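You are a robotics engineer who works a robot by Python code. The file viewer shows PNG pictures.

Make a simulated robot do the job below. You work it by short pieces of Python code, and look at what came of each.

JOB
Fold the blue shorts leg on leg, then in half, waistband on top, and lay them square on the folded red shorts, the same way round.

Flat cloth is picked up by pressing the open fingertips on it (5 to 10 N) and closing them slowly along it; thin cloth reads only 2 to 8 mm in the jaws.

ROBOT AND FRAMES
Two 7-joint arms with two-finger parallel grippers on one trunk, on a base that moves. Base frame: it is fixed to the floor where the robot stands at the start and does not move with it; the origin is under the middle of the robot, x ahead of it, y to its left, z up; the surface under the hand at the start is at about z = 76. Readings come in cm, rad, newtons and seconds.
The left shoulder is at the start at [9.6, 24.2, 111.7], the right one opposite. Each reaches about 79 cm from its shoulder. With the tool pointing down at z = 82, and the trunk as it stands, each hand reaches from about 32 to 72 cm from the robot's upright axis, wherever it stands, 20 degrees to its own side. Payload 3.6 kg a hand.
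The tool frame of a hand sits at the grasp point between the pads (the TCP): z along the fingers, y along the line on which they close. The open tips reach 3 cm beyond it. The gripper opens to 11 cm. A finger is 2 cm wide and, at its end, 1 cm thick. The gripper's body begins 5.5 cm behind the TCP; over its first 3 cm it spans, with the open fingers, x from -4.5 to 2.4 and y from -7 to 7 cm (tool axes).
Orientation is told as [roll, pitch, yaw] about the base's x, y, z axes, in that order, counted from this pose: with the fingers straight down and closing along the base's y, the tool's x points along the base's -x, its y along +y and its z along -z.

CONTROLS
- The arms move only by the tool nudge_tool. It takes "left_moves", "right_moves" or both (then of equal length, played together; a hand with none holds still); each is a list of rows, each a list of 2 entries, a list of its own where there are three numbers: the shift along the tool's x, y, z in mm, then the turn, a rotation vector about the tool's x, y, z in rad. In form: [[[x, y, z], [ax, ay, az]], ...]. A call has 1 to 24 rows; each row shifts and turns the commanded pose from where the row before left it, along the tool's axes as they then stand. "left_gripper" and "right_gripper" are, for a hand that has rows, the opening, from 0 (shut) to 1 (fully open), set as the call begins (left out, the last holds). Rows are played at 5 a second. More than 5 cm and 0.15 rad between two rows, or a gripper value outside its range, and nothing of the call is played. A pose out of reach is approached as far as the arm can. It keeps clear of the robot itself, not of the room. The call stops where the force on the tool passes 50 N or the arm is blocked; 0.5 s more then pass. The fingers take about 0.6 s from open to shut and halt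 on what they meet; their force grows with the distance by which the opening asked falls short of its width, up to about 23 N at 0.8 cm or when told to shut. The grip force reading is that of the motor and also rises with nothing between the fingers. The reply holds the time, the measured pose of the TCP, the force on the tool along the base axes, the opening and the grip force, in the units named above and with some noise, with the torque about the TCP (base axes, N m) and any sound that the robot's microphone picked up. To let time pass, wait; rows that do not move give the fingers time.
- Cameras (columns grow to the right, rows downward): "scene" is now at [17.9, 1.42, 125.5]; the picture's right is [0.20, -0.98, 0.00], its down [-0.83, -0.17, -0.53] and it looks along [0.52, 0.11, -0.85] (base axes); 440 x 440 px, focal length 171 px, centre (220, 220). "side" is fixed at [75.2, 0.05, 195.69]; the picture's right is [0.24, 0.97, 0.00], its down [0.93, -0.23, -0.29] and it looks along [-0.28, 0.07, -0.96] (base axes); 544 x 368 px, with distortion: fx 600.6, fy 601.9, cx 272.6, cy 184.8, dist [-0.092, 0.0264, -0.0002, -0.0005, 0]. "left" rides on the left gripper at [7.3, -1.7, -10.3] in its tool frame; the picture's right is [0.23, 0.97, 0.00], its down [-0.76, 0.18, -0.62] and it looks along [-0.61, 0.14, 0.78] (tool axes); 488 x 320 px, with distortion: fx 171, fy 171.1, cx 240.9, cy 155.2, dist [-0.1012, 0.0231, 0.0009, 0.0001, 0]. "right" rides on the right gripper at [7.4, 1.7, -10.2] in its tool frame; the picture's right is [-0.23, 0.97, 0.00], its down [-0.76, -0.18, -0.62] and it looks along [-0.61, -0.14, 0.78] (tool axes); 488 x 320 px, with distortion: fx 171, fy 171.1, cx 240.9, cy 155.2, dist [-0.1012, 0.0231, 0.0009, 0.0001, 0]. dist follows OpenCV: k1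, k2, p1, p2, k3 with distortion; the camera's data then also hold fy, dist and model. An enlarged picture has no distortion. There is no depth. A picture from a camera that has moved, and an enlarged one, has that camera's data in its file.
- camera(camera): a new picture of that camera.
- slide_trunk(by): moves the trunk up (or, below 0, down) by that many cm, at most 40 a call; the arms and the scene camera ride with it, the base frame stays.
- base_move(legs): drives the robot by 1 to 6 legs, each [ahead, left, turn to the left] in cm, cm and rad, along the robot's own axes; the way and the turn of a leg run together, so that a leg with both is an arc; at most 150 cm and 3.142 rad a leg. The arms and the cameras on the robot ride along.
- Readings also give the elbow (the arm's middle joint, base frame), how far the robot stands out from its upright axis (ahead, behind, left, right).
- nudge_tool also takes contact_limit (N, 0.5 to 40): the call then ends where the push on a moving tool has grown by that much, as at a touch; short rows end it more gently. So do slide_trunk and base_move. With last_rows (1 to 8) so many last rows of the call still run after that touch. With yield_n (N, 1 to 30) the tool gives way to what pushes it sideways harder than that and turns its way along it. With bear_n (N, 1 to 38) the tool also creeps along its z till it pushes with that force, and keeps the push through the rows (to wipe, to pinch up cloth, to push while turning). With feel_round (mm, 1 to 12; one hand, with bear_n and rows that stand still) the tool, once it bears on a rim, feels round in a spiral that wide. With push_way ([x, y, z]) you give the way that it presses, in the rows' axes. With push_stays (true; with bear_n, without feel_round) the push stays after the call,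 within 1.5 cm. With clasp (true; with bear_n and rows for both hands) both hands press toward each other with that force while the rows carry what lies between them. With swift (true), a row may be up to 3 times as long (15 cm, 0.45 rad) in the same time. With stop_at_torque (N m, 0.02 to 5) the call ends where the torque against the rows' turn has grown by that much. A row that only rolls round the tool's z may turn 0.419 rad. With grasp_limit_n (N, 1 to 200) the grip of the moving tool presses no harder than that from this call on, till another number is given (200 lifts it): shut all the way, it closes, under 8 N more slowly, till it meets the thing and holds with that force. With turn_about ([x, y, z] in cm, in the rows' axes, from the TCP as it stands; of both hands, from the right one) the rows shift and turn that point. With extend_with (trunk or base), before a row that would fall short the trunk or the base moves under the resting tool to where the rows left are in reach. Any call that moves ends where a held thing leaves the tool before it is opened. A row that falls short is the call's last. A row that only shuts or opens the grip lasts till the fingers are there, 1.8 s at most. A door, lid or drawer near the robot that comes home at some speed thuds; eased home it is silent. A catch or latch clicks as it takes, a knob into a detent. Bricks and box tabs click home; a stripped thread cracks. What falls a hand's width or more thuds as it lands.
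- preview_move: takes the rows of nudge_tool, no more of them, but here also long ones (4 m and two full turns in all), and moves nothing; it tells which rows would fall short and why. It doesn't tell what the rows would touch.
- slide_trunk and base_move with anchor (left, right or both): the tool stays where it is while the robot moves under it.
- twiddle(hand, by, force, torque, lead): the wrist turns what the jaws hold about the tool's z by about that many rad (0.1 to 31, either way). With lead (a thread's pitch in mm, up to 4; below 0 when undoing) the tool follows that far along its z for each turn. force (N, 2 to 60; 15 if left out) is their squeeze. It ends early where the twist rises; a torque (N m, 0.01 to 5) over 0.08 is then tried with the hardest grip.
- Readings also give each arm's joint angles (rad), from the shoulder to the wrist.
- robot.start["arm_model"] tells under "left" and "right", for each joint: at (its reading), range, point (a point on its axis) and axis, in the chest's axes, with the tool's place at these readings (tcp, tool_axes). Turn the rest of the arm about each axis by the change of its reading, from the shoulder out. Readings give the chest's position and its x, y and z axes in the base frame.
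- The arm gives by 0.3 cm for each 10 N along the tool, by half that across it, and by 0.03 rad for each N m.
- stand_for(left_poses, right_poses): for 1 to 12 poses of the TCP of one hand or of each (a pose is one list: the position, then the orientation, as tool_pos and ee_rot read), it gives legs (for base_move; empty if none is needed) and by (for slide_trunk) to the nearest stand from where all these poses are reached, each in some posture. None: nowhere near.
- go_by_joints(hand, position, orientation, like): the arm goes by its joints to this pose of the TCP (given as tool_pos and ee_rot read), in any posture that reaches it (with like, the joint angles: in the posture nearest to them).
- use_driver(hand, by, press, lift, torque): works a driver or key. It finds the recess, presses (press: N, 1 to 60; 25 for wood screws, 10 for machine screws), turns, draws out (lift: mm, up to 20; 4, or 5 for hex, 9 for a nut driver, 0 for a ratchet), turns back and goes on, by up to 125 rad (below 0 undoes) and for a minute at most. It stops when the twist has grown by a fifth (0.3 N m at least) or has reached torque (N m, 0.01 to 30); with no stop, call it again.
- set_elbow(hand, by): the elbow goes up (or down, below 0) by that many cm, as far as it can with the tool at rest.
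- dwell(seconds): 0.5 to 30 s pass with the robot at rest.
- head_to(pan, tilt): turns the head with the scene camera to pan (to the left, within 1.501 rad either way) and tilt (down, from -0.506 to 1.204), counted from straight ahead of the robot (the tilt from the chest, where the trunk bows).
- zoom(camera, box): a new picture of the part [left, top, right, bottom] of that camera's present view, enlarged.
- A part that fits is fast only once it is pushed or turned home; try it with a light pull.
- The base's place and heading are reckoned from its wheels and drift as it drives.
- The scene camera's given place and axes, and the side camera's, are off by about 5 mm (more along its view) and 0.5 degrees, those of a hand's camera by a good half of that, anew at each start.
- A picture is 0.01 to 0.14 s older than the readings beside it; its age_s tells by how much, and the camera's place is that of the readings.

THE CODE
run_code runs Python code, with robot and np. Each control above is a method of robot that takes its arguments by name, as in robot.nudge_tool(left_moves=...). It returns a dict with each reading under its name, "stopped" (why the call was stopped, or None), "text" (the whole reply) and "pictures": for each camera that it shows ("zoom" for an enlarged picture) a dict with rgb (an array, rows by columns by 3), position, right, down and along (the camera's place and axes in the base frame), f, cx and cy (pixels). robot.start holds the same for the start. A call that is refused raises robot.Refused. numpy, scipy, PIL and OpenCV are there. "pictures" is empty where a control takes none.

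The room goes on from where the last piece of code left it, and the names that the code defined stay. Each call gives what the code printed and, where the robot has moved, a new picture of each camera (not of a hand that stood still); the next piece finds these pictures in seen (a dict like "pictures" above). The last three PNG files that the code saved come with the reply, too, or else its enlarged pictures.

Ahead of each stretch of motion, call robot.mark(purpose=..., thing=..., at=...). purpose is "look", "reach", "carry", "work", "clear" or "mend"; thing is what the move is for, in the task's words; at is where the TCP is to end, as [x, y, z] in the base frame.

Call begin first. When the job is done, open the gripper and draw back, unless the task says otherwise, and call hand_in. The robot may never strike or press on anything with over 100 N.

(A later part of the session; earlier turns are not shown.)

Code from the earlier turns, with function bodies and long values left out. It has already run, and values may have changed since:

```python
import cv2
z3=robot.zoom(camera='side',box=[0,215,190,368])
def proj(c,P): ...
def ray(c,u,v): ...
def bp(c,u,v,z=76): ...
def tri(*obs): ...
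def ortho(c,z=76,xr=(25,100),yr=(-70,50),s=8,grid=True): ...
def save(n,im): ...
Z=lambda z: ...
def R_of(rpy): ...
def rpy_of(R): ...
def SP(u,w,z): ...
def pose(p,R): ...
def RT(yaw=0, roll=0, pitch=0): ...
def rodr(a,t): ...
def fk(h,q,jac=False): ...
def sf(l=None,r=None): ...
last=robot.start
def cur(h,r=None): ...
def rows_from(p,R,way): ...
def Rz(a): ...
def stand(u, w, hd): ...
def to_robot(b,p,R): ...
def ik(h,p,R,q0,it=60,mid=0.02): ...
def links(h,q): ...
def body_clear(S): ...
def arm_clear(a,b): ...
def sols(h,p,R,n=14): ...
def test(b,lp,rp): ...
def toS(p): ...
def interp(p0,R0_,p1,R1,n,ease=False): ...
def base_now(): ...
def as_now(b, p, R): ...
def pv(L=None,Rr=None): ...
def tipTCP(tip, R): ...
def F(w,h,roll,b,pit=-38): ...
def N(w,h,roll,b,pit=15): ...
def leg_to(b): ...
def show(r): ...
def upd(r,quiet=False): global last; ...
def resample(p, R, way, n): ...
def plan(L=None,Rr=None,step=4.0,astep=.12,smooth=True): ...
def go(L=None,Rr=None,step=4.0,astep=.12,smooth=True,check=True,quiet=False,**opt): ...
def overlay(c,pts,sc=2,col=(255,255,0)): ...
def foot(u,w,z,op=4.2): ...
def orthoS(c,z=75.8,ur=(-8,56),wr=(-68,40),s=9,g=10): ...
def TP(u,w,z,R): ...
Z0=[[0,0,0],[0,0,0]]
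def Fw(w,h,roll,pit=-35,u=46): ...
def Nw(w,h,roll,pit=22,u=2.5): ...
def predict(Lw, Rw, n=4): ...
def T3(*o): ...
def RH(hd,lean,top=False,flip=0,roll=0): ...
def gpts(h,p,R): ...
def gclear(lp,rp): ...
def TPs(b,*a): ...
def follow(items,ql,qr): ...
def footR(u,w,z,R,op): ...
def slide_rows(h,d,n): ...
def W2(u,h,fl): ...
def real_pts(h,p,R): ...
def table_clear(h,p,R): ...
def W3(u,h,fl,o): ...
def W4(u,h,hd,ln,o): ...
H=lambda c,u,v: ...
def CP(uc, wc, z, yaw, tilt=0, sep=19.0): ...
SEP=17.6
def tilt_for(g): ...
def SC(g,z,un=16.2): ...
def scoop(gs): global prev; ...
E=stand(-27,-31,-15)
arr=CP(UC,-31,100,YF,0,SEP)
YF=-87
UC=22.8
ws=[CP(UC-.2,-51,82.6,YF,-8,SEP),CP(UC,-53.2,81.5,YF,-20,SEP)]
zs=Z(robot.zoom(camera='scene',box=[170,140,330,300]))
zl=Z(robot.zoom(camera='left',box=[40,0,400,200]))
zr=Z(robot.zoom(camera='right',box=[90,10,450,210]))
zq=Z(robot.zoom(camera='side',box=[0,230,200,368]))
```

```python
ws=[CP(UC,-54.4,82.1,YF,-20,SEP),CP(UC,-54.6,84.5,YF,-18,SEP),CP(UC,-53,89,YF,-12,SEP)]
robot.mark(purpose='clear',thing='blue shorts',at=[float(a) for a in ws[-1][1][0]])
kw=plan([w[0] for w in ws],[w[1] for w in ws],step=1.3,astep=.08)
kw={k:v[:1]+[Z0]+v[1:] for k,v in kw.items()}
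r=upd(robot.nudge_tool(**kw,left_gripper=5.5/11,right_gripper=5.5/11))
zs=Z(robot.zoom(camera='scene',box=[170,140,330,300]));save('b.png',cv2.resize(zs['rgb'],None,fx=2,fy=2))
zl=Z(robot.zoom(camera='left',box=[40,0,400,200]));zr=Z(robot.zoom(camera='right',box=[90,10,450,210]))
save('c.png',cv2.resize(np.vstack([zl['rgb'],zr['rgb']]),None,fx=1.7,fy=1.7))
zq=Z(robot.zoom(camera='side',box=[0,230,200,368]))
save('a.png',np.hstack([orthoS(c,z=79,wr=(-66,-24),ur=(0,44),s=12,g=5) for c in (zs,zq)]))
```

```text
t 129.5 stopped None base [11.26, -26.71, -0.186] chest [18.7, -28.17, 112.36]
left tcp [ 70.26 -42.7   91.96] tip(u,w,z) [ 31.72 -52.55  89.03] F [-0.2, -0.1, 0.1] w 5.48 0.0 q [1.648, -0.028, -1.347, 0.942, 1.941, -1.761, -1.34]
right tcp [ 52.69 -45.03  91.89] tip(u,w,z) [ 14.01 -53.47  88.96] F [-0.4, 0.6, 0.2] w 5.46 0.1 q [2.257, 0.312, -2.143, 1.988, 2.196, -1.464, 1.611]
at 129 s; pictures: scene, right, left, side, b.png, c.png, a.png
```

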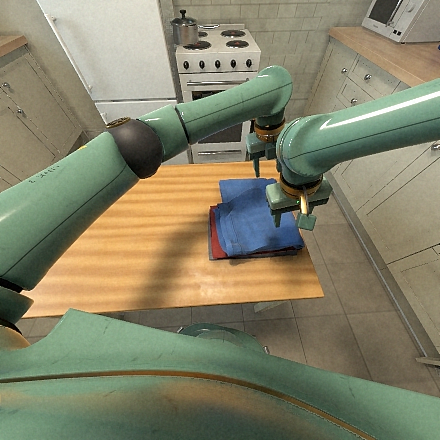

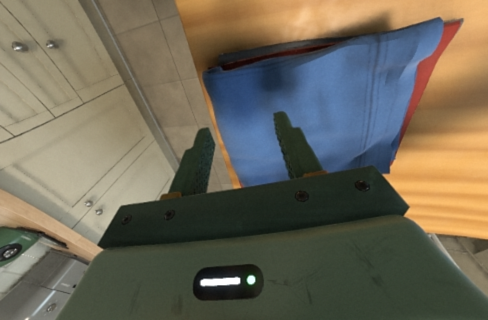

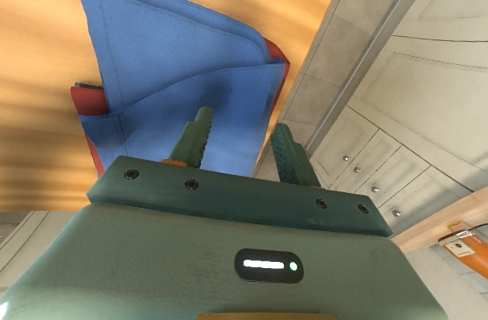

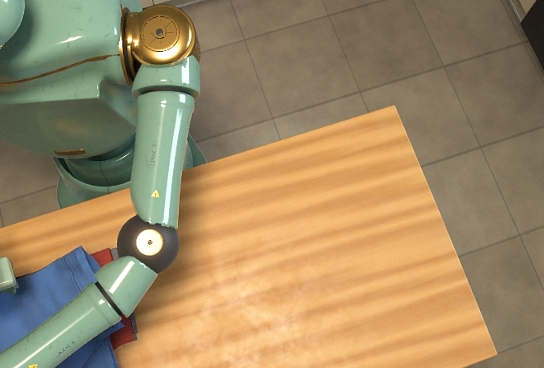

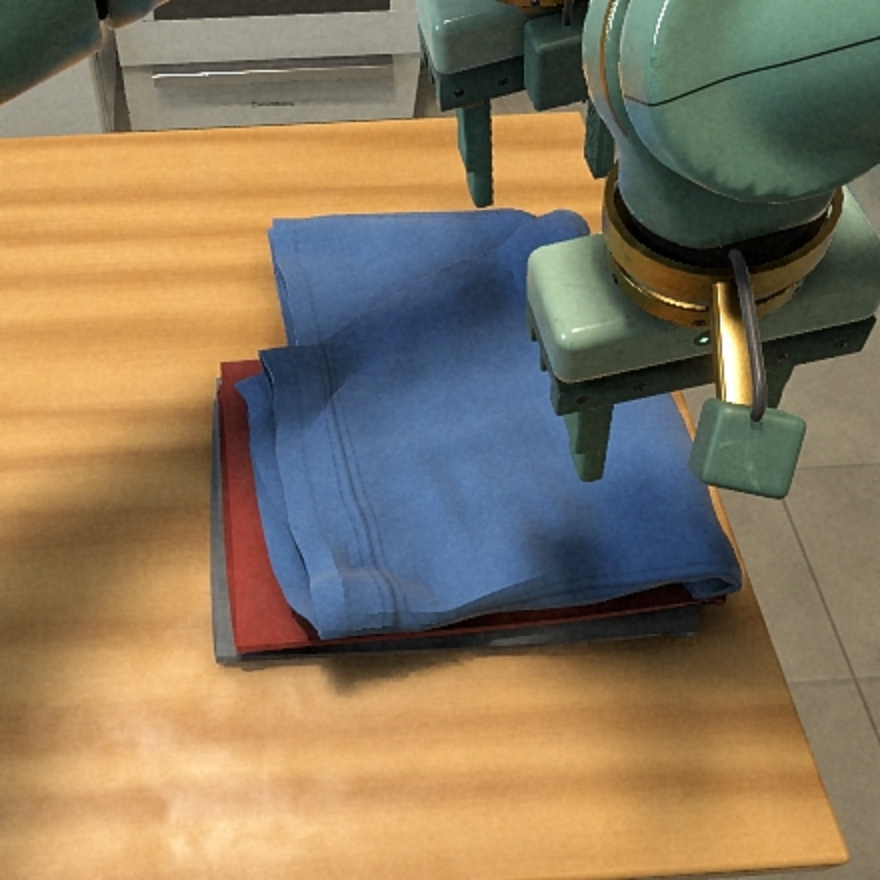

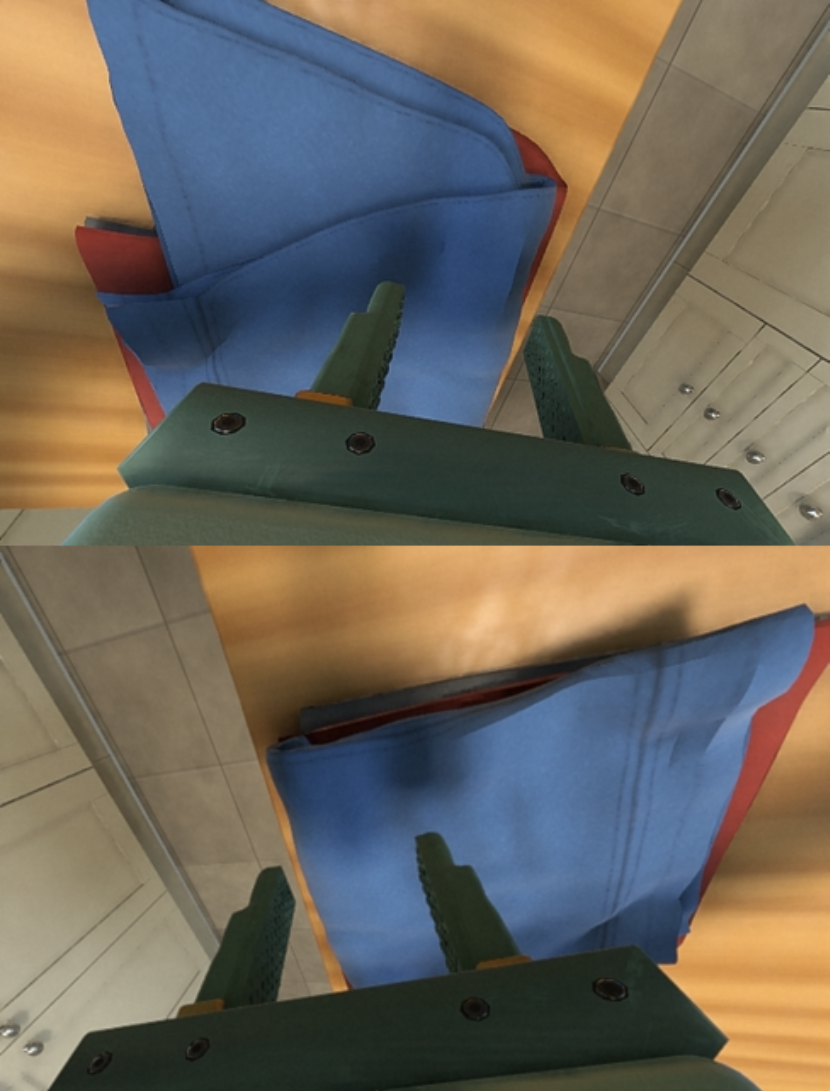

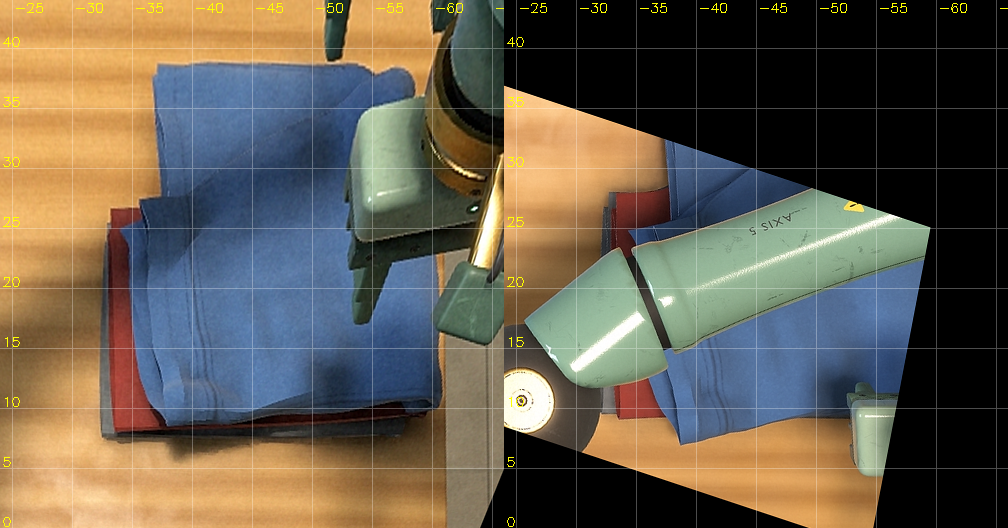

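```python
RLe=cur('left')[1];RRe=cur('right')[1]
Lw=[TP(28,-42,97,RT(-165)),TP(20,-16,100,RT(-150))]
Rw=[TP(11,-58,95,RT(0)),TP(6,-70,100,RT(-10))]
b=base_now();follow([(b,cur('left'),cur('right'))]+[(b,l,r_) for l,r_ in zip(Lw,Rw)],last['left_joint angles'],last['right_joint angles'])
robot.mark(purpose='clear',thing='blue shorts',at=[float(a) for a in Rw[-1][0]])
r=go(Lw,Rw,step=4,left_gripper=1,right_gripper=1)
zs=Z(robot.zoom(camera='scene',box=[195,160,315,280]));save('b.png',cv2.resize(zs['rgb'],None,fx=2,fy=2))
zq2=Z(robot.zoom(camera='side',box=[0,230,200,368]));save('c.png',cv2.resize(zq2['rgb'],None,fx=1.7,fy=1.7))
save('a.png',np.hstack([orthoS(c,z=79.3,wr=(-66,-24),ur=(0,44),s=12,g=5) for c in (zs,zq2)]))
```

```text
err 0.0 0.0 aa 6.4 g 8.7 body 15.7 10.2 [ 1.65 -0.02 -1.35  0.96  1.95 -1.77 -1.33] [ 2.26  0.31 -2.14  1.99  2.2  -1.47  1.61]
err 0.0 0.0 aa 12.4 g 9.9 body 19.4 11.7 [ 1.89  0.24 -1.49  1.38  2.37 -2.09 -0.75] [ 2.38  0.68 -2.08  2.13  2.35 -1.49  1.44]
err 0.01 0.0 aa 40.4 g 40.4 body 18.4 17.0 [ 2.09  1.12 -1.54  2.2   2.6  -2.15 -0.5 ] [ 2.66  1.08 -2.23  2.17  2.52 -1.8   1.41]
t 132.4 stopped None base [11.26, -26.71, -0.186] chest [18.66, -28.14, 112.34]
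left tcp [ 55.71  -7.88 103.07] tip(u,w,z) [ 19.91 -16.03 100.07] F [-0.1, -0.1, -0.1] w 10.98 0.1 q [2.082, 1.105, -1.548, 2.197, 2.594, -2.145, -0.503]
right tcp [ 46.03 -62.82 102.95] tip(u,w,z) [  5.94 -70.04  99.95] F [0.2, 0.5, 0.2] w 11.0 0.0 q [2.562, 1.117, -2.122, 2.169, 2.522, -1.862, 1.459]
at 132 s; pictures: scene, right, left, side, b.png, c.png, a.png
```

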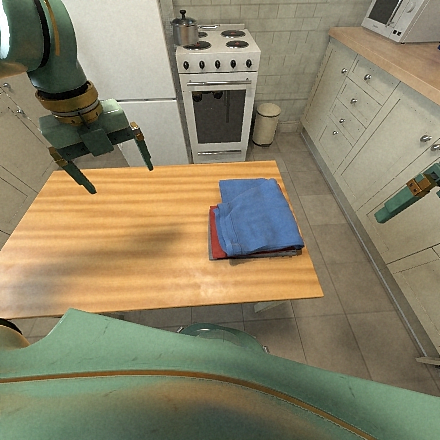

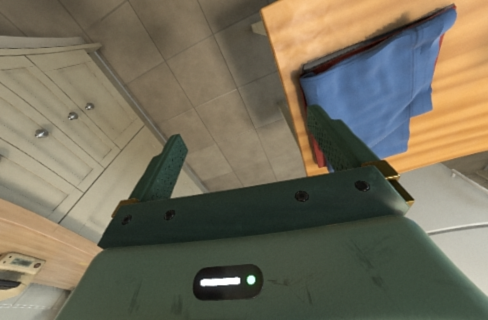

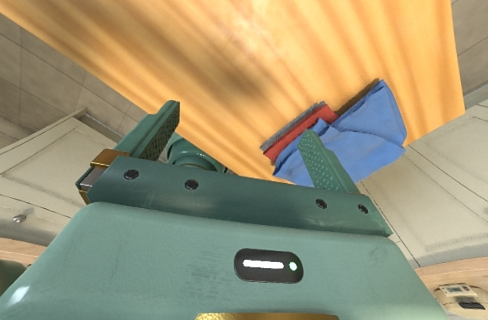

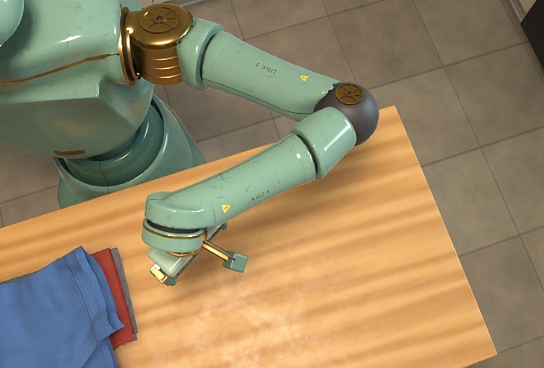

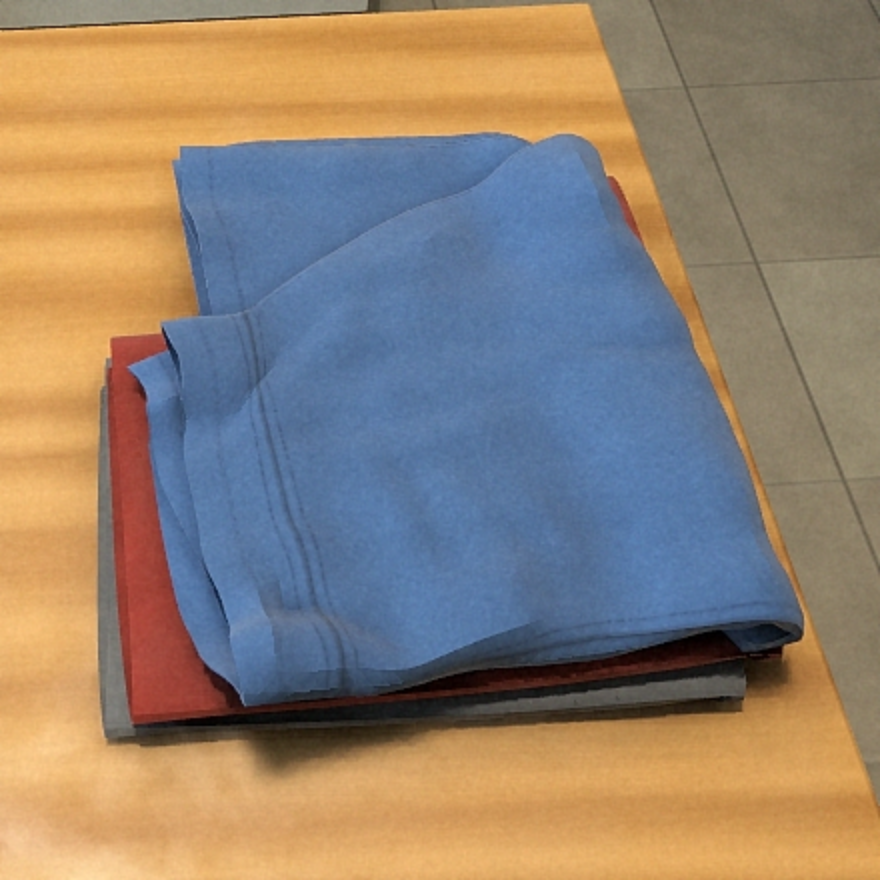

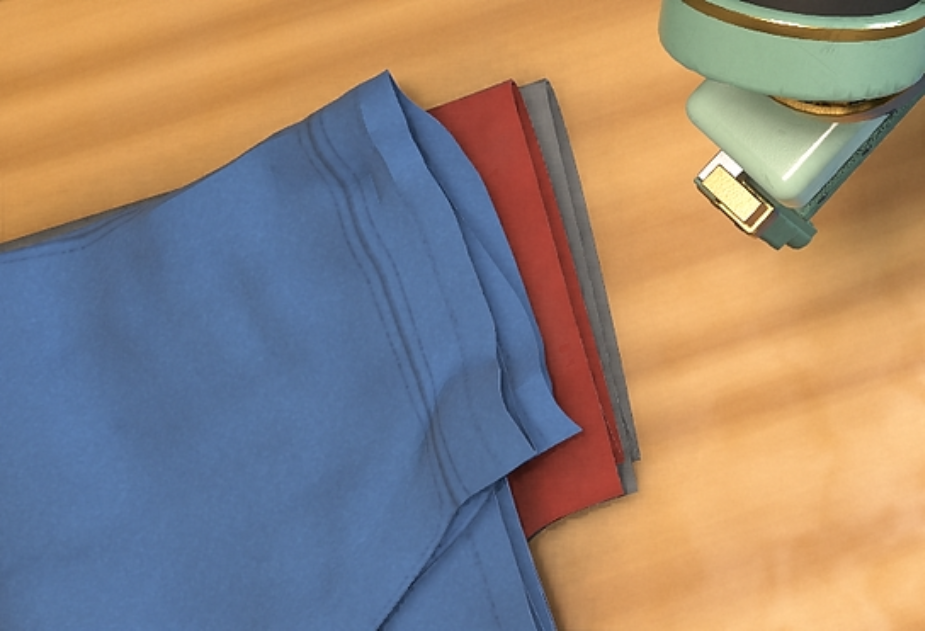

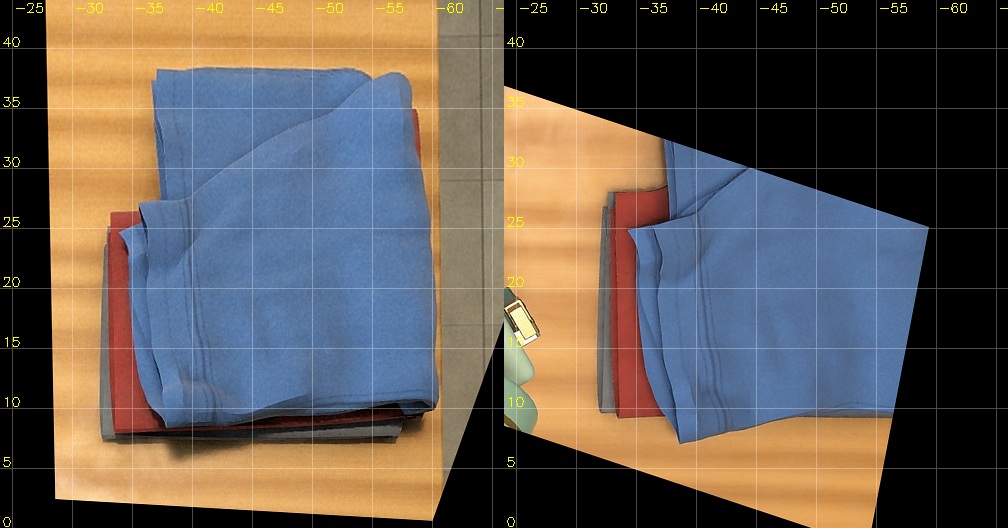

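```python
zl=Z(robot.zoom(camera='left',box=[250,65,430,195]));zr=Z(robot.zoom(camera='right',box=[285,0,475,180]))
save('a.png',cv2.resize(zl['rgb'],None,fx=2,fy=2));save('b.png',cv2.resize(zr['rgb'],None,fx=2,fy=2))
zn=Z(robot.zoom(camera='side',box=[0,215,190,368]))
save('c.png',np.hstack([Z(z3)['rgb'],zn['rgb']]))
```

```text
at 132 s; pictures: a.png, b.png, c.png
```

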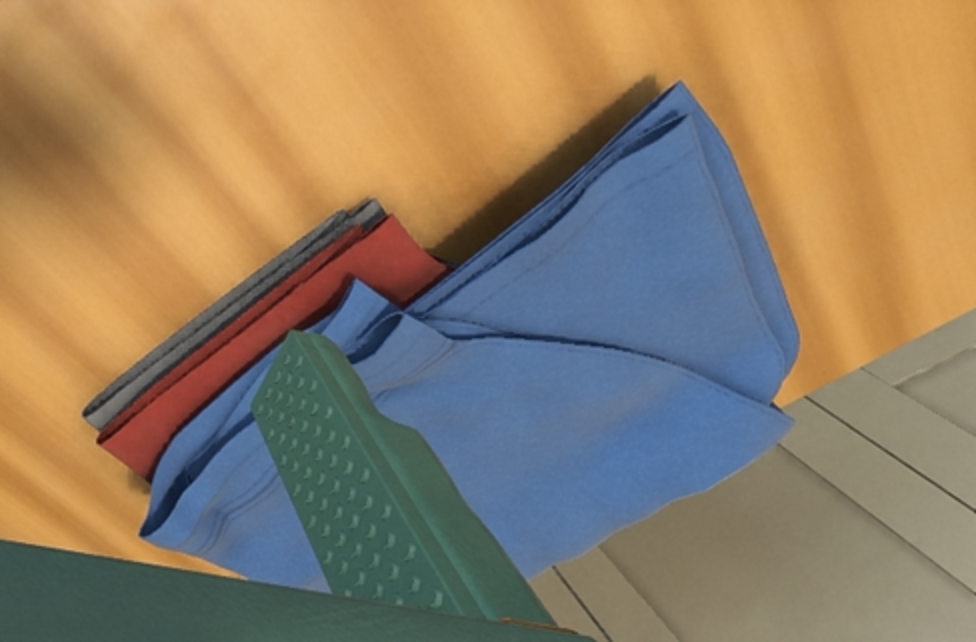

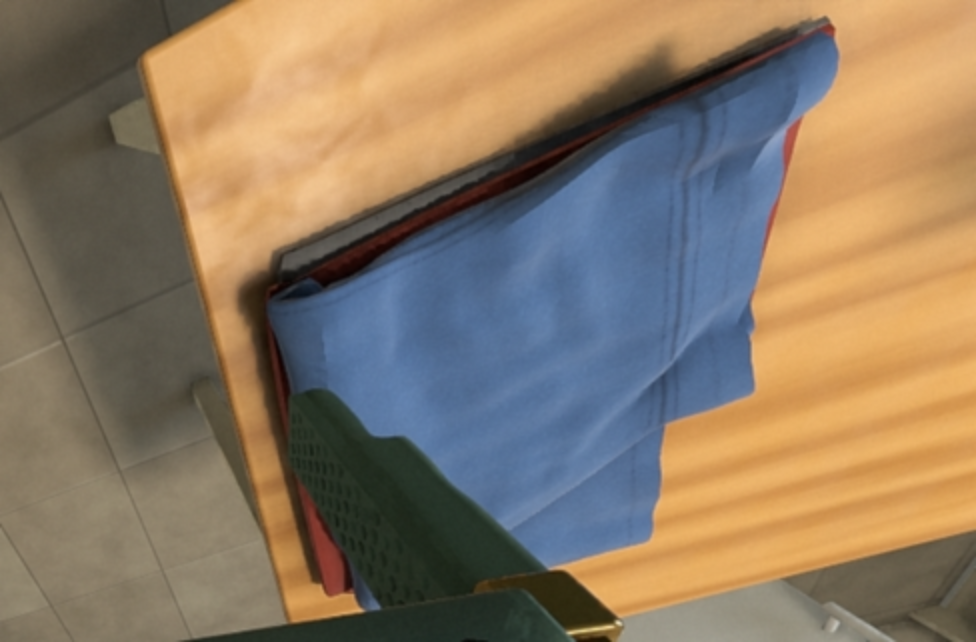

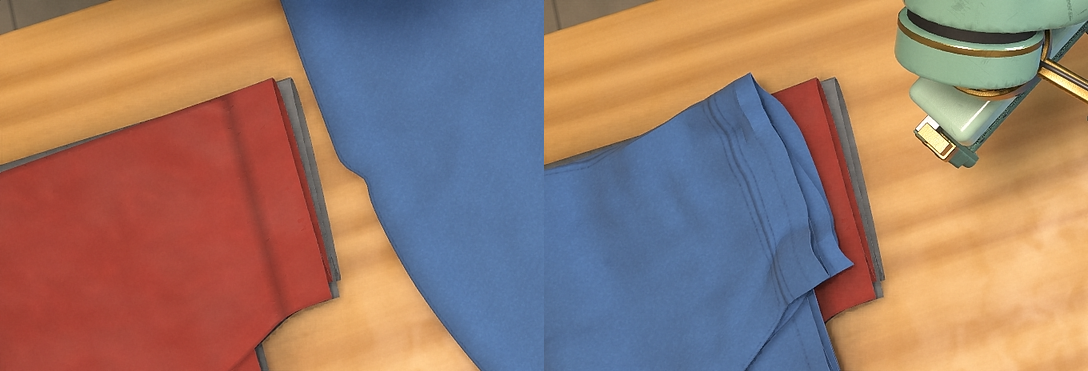

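Request:
hand_in()

```text
Handed in.
```

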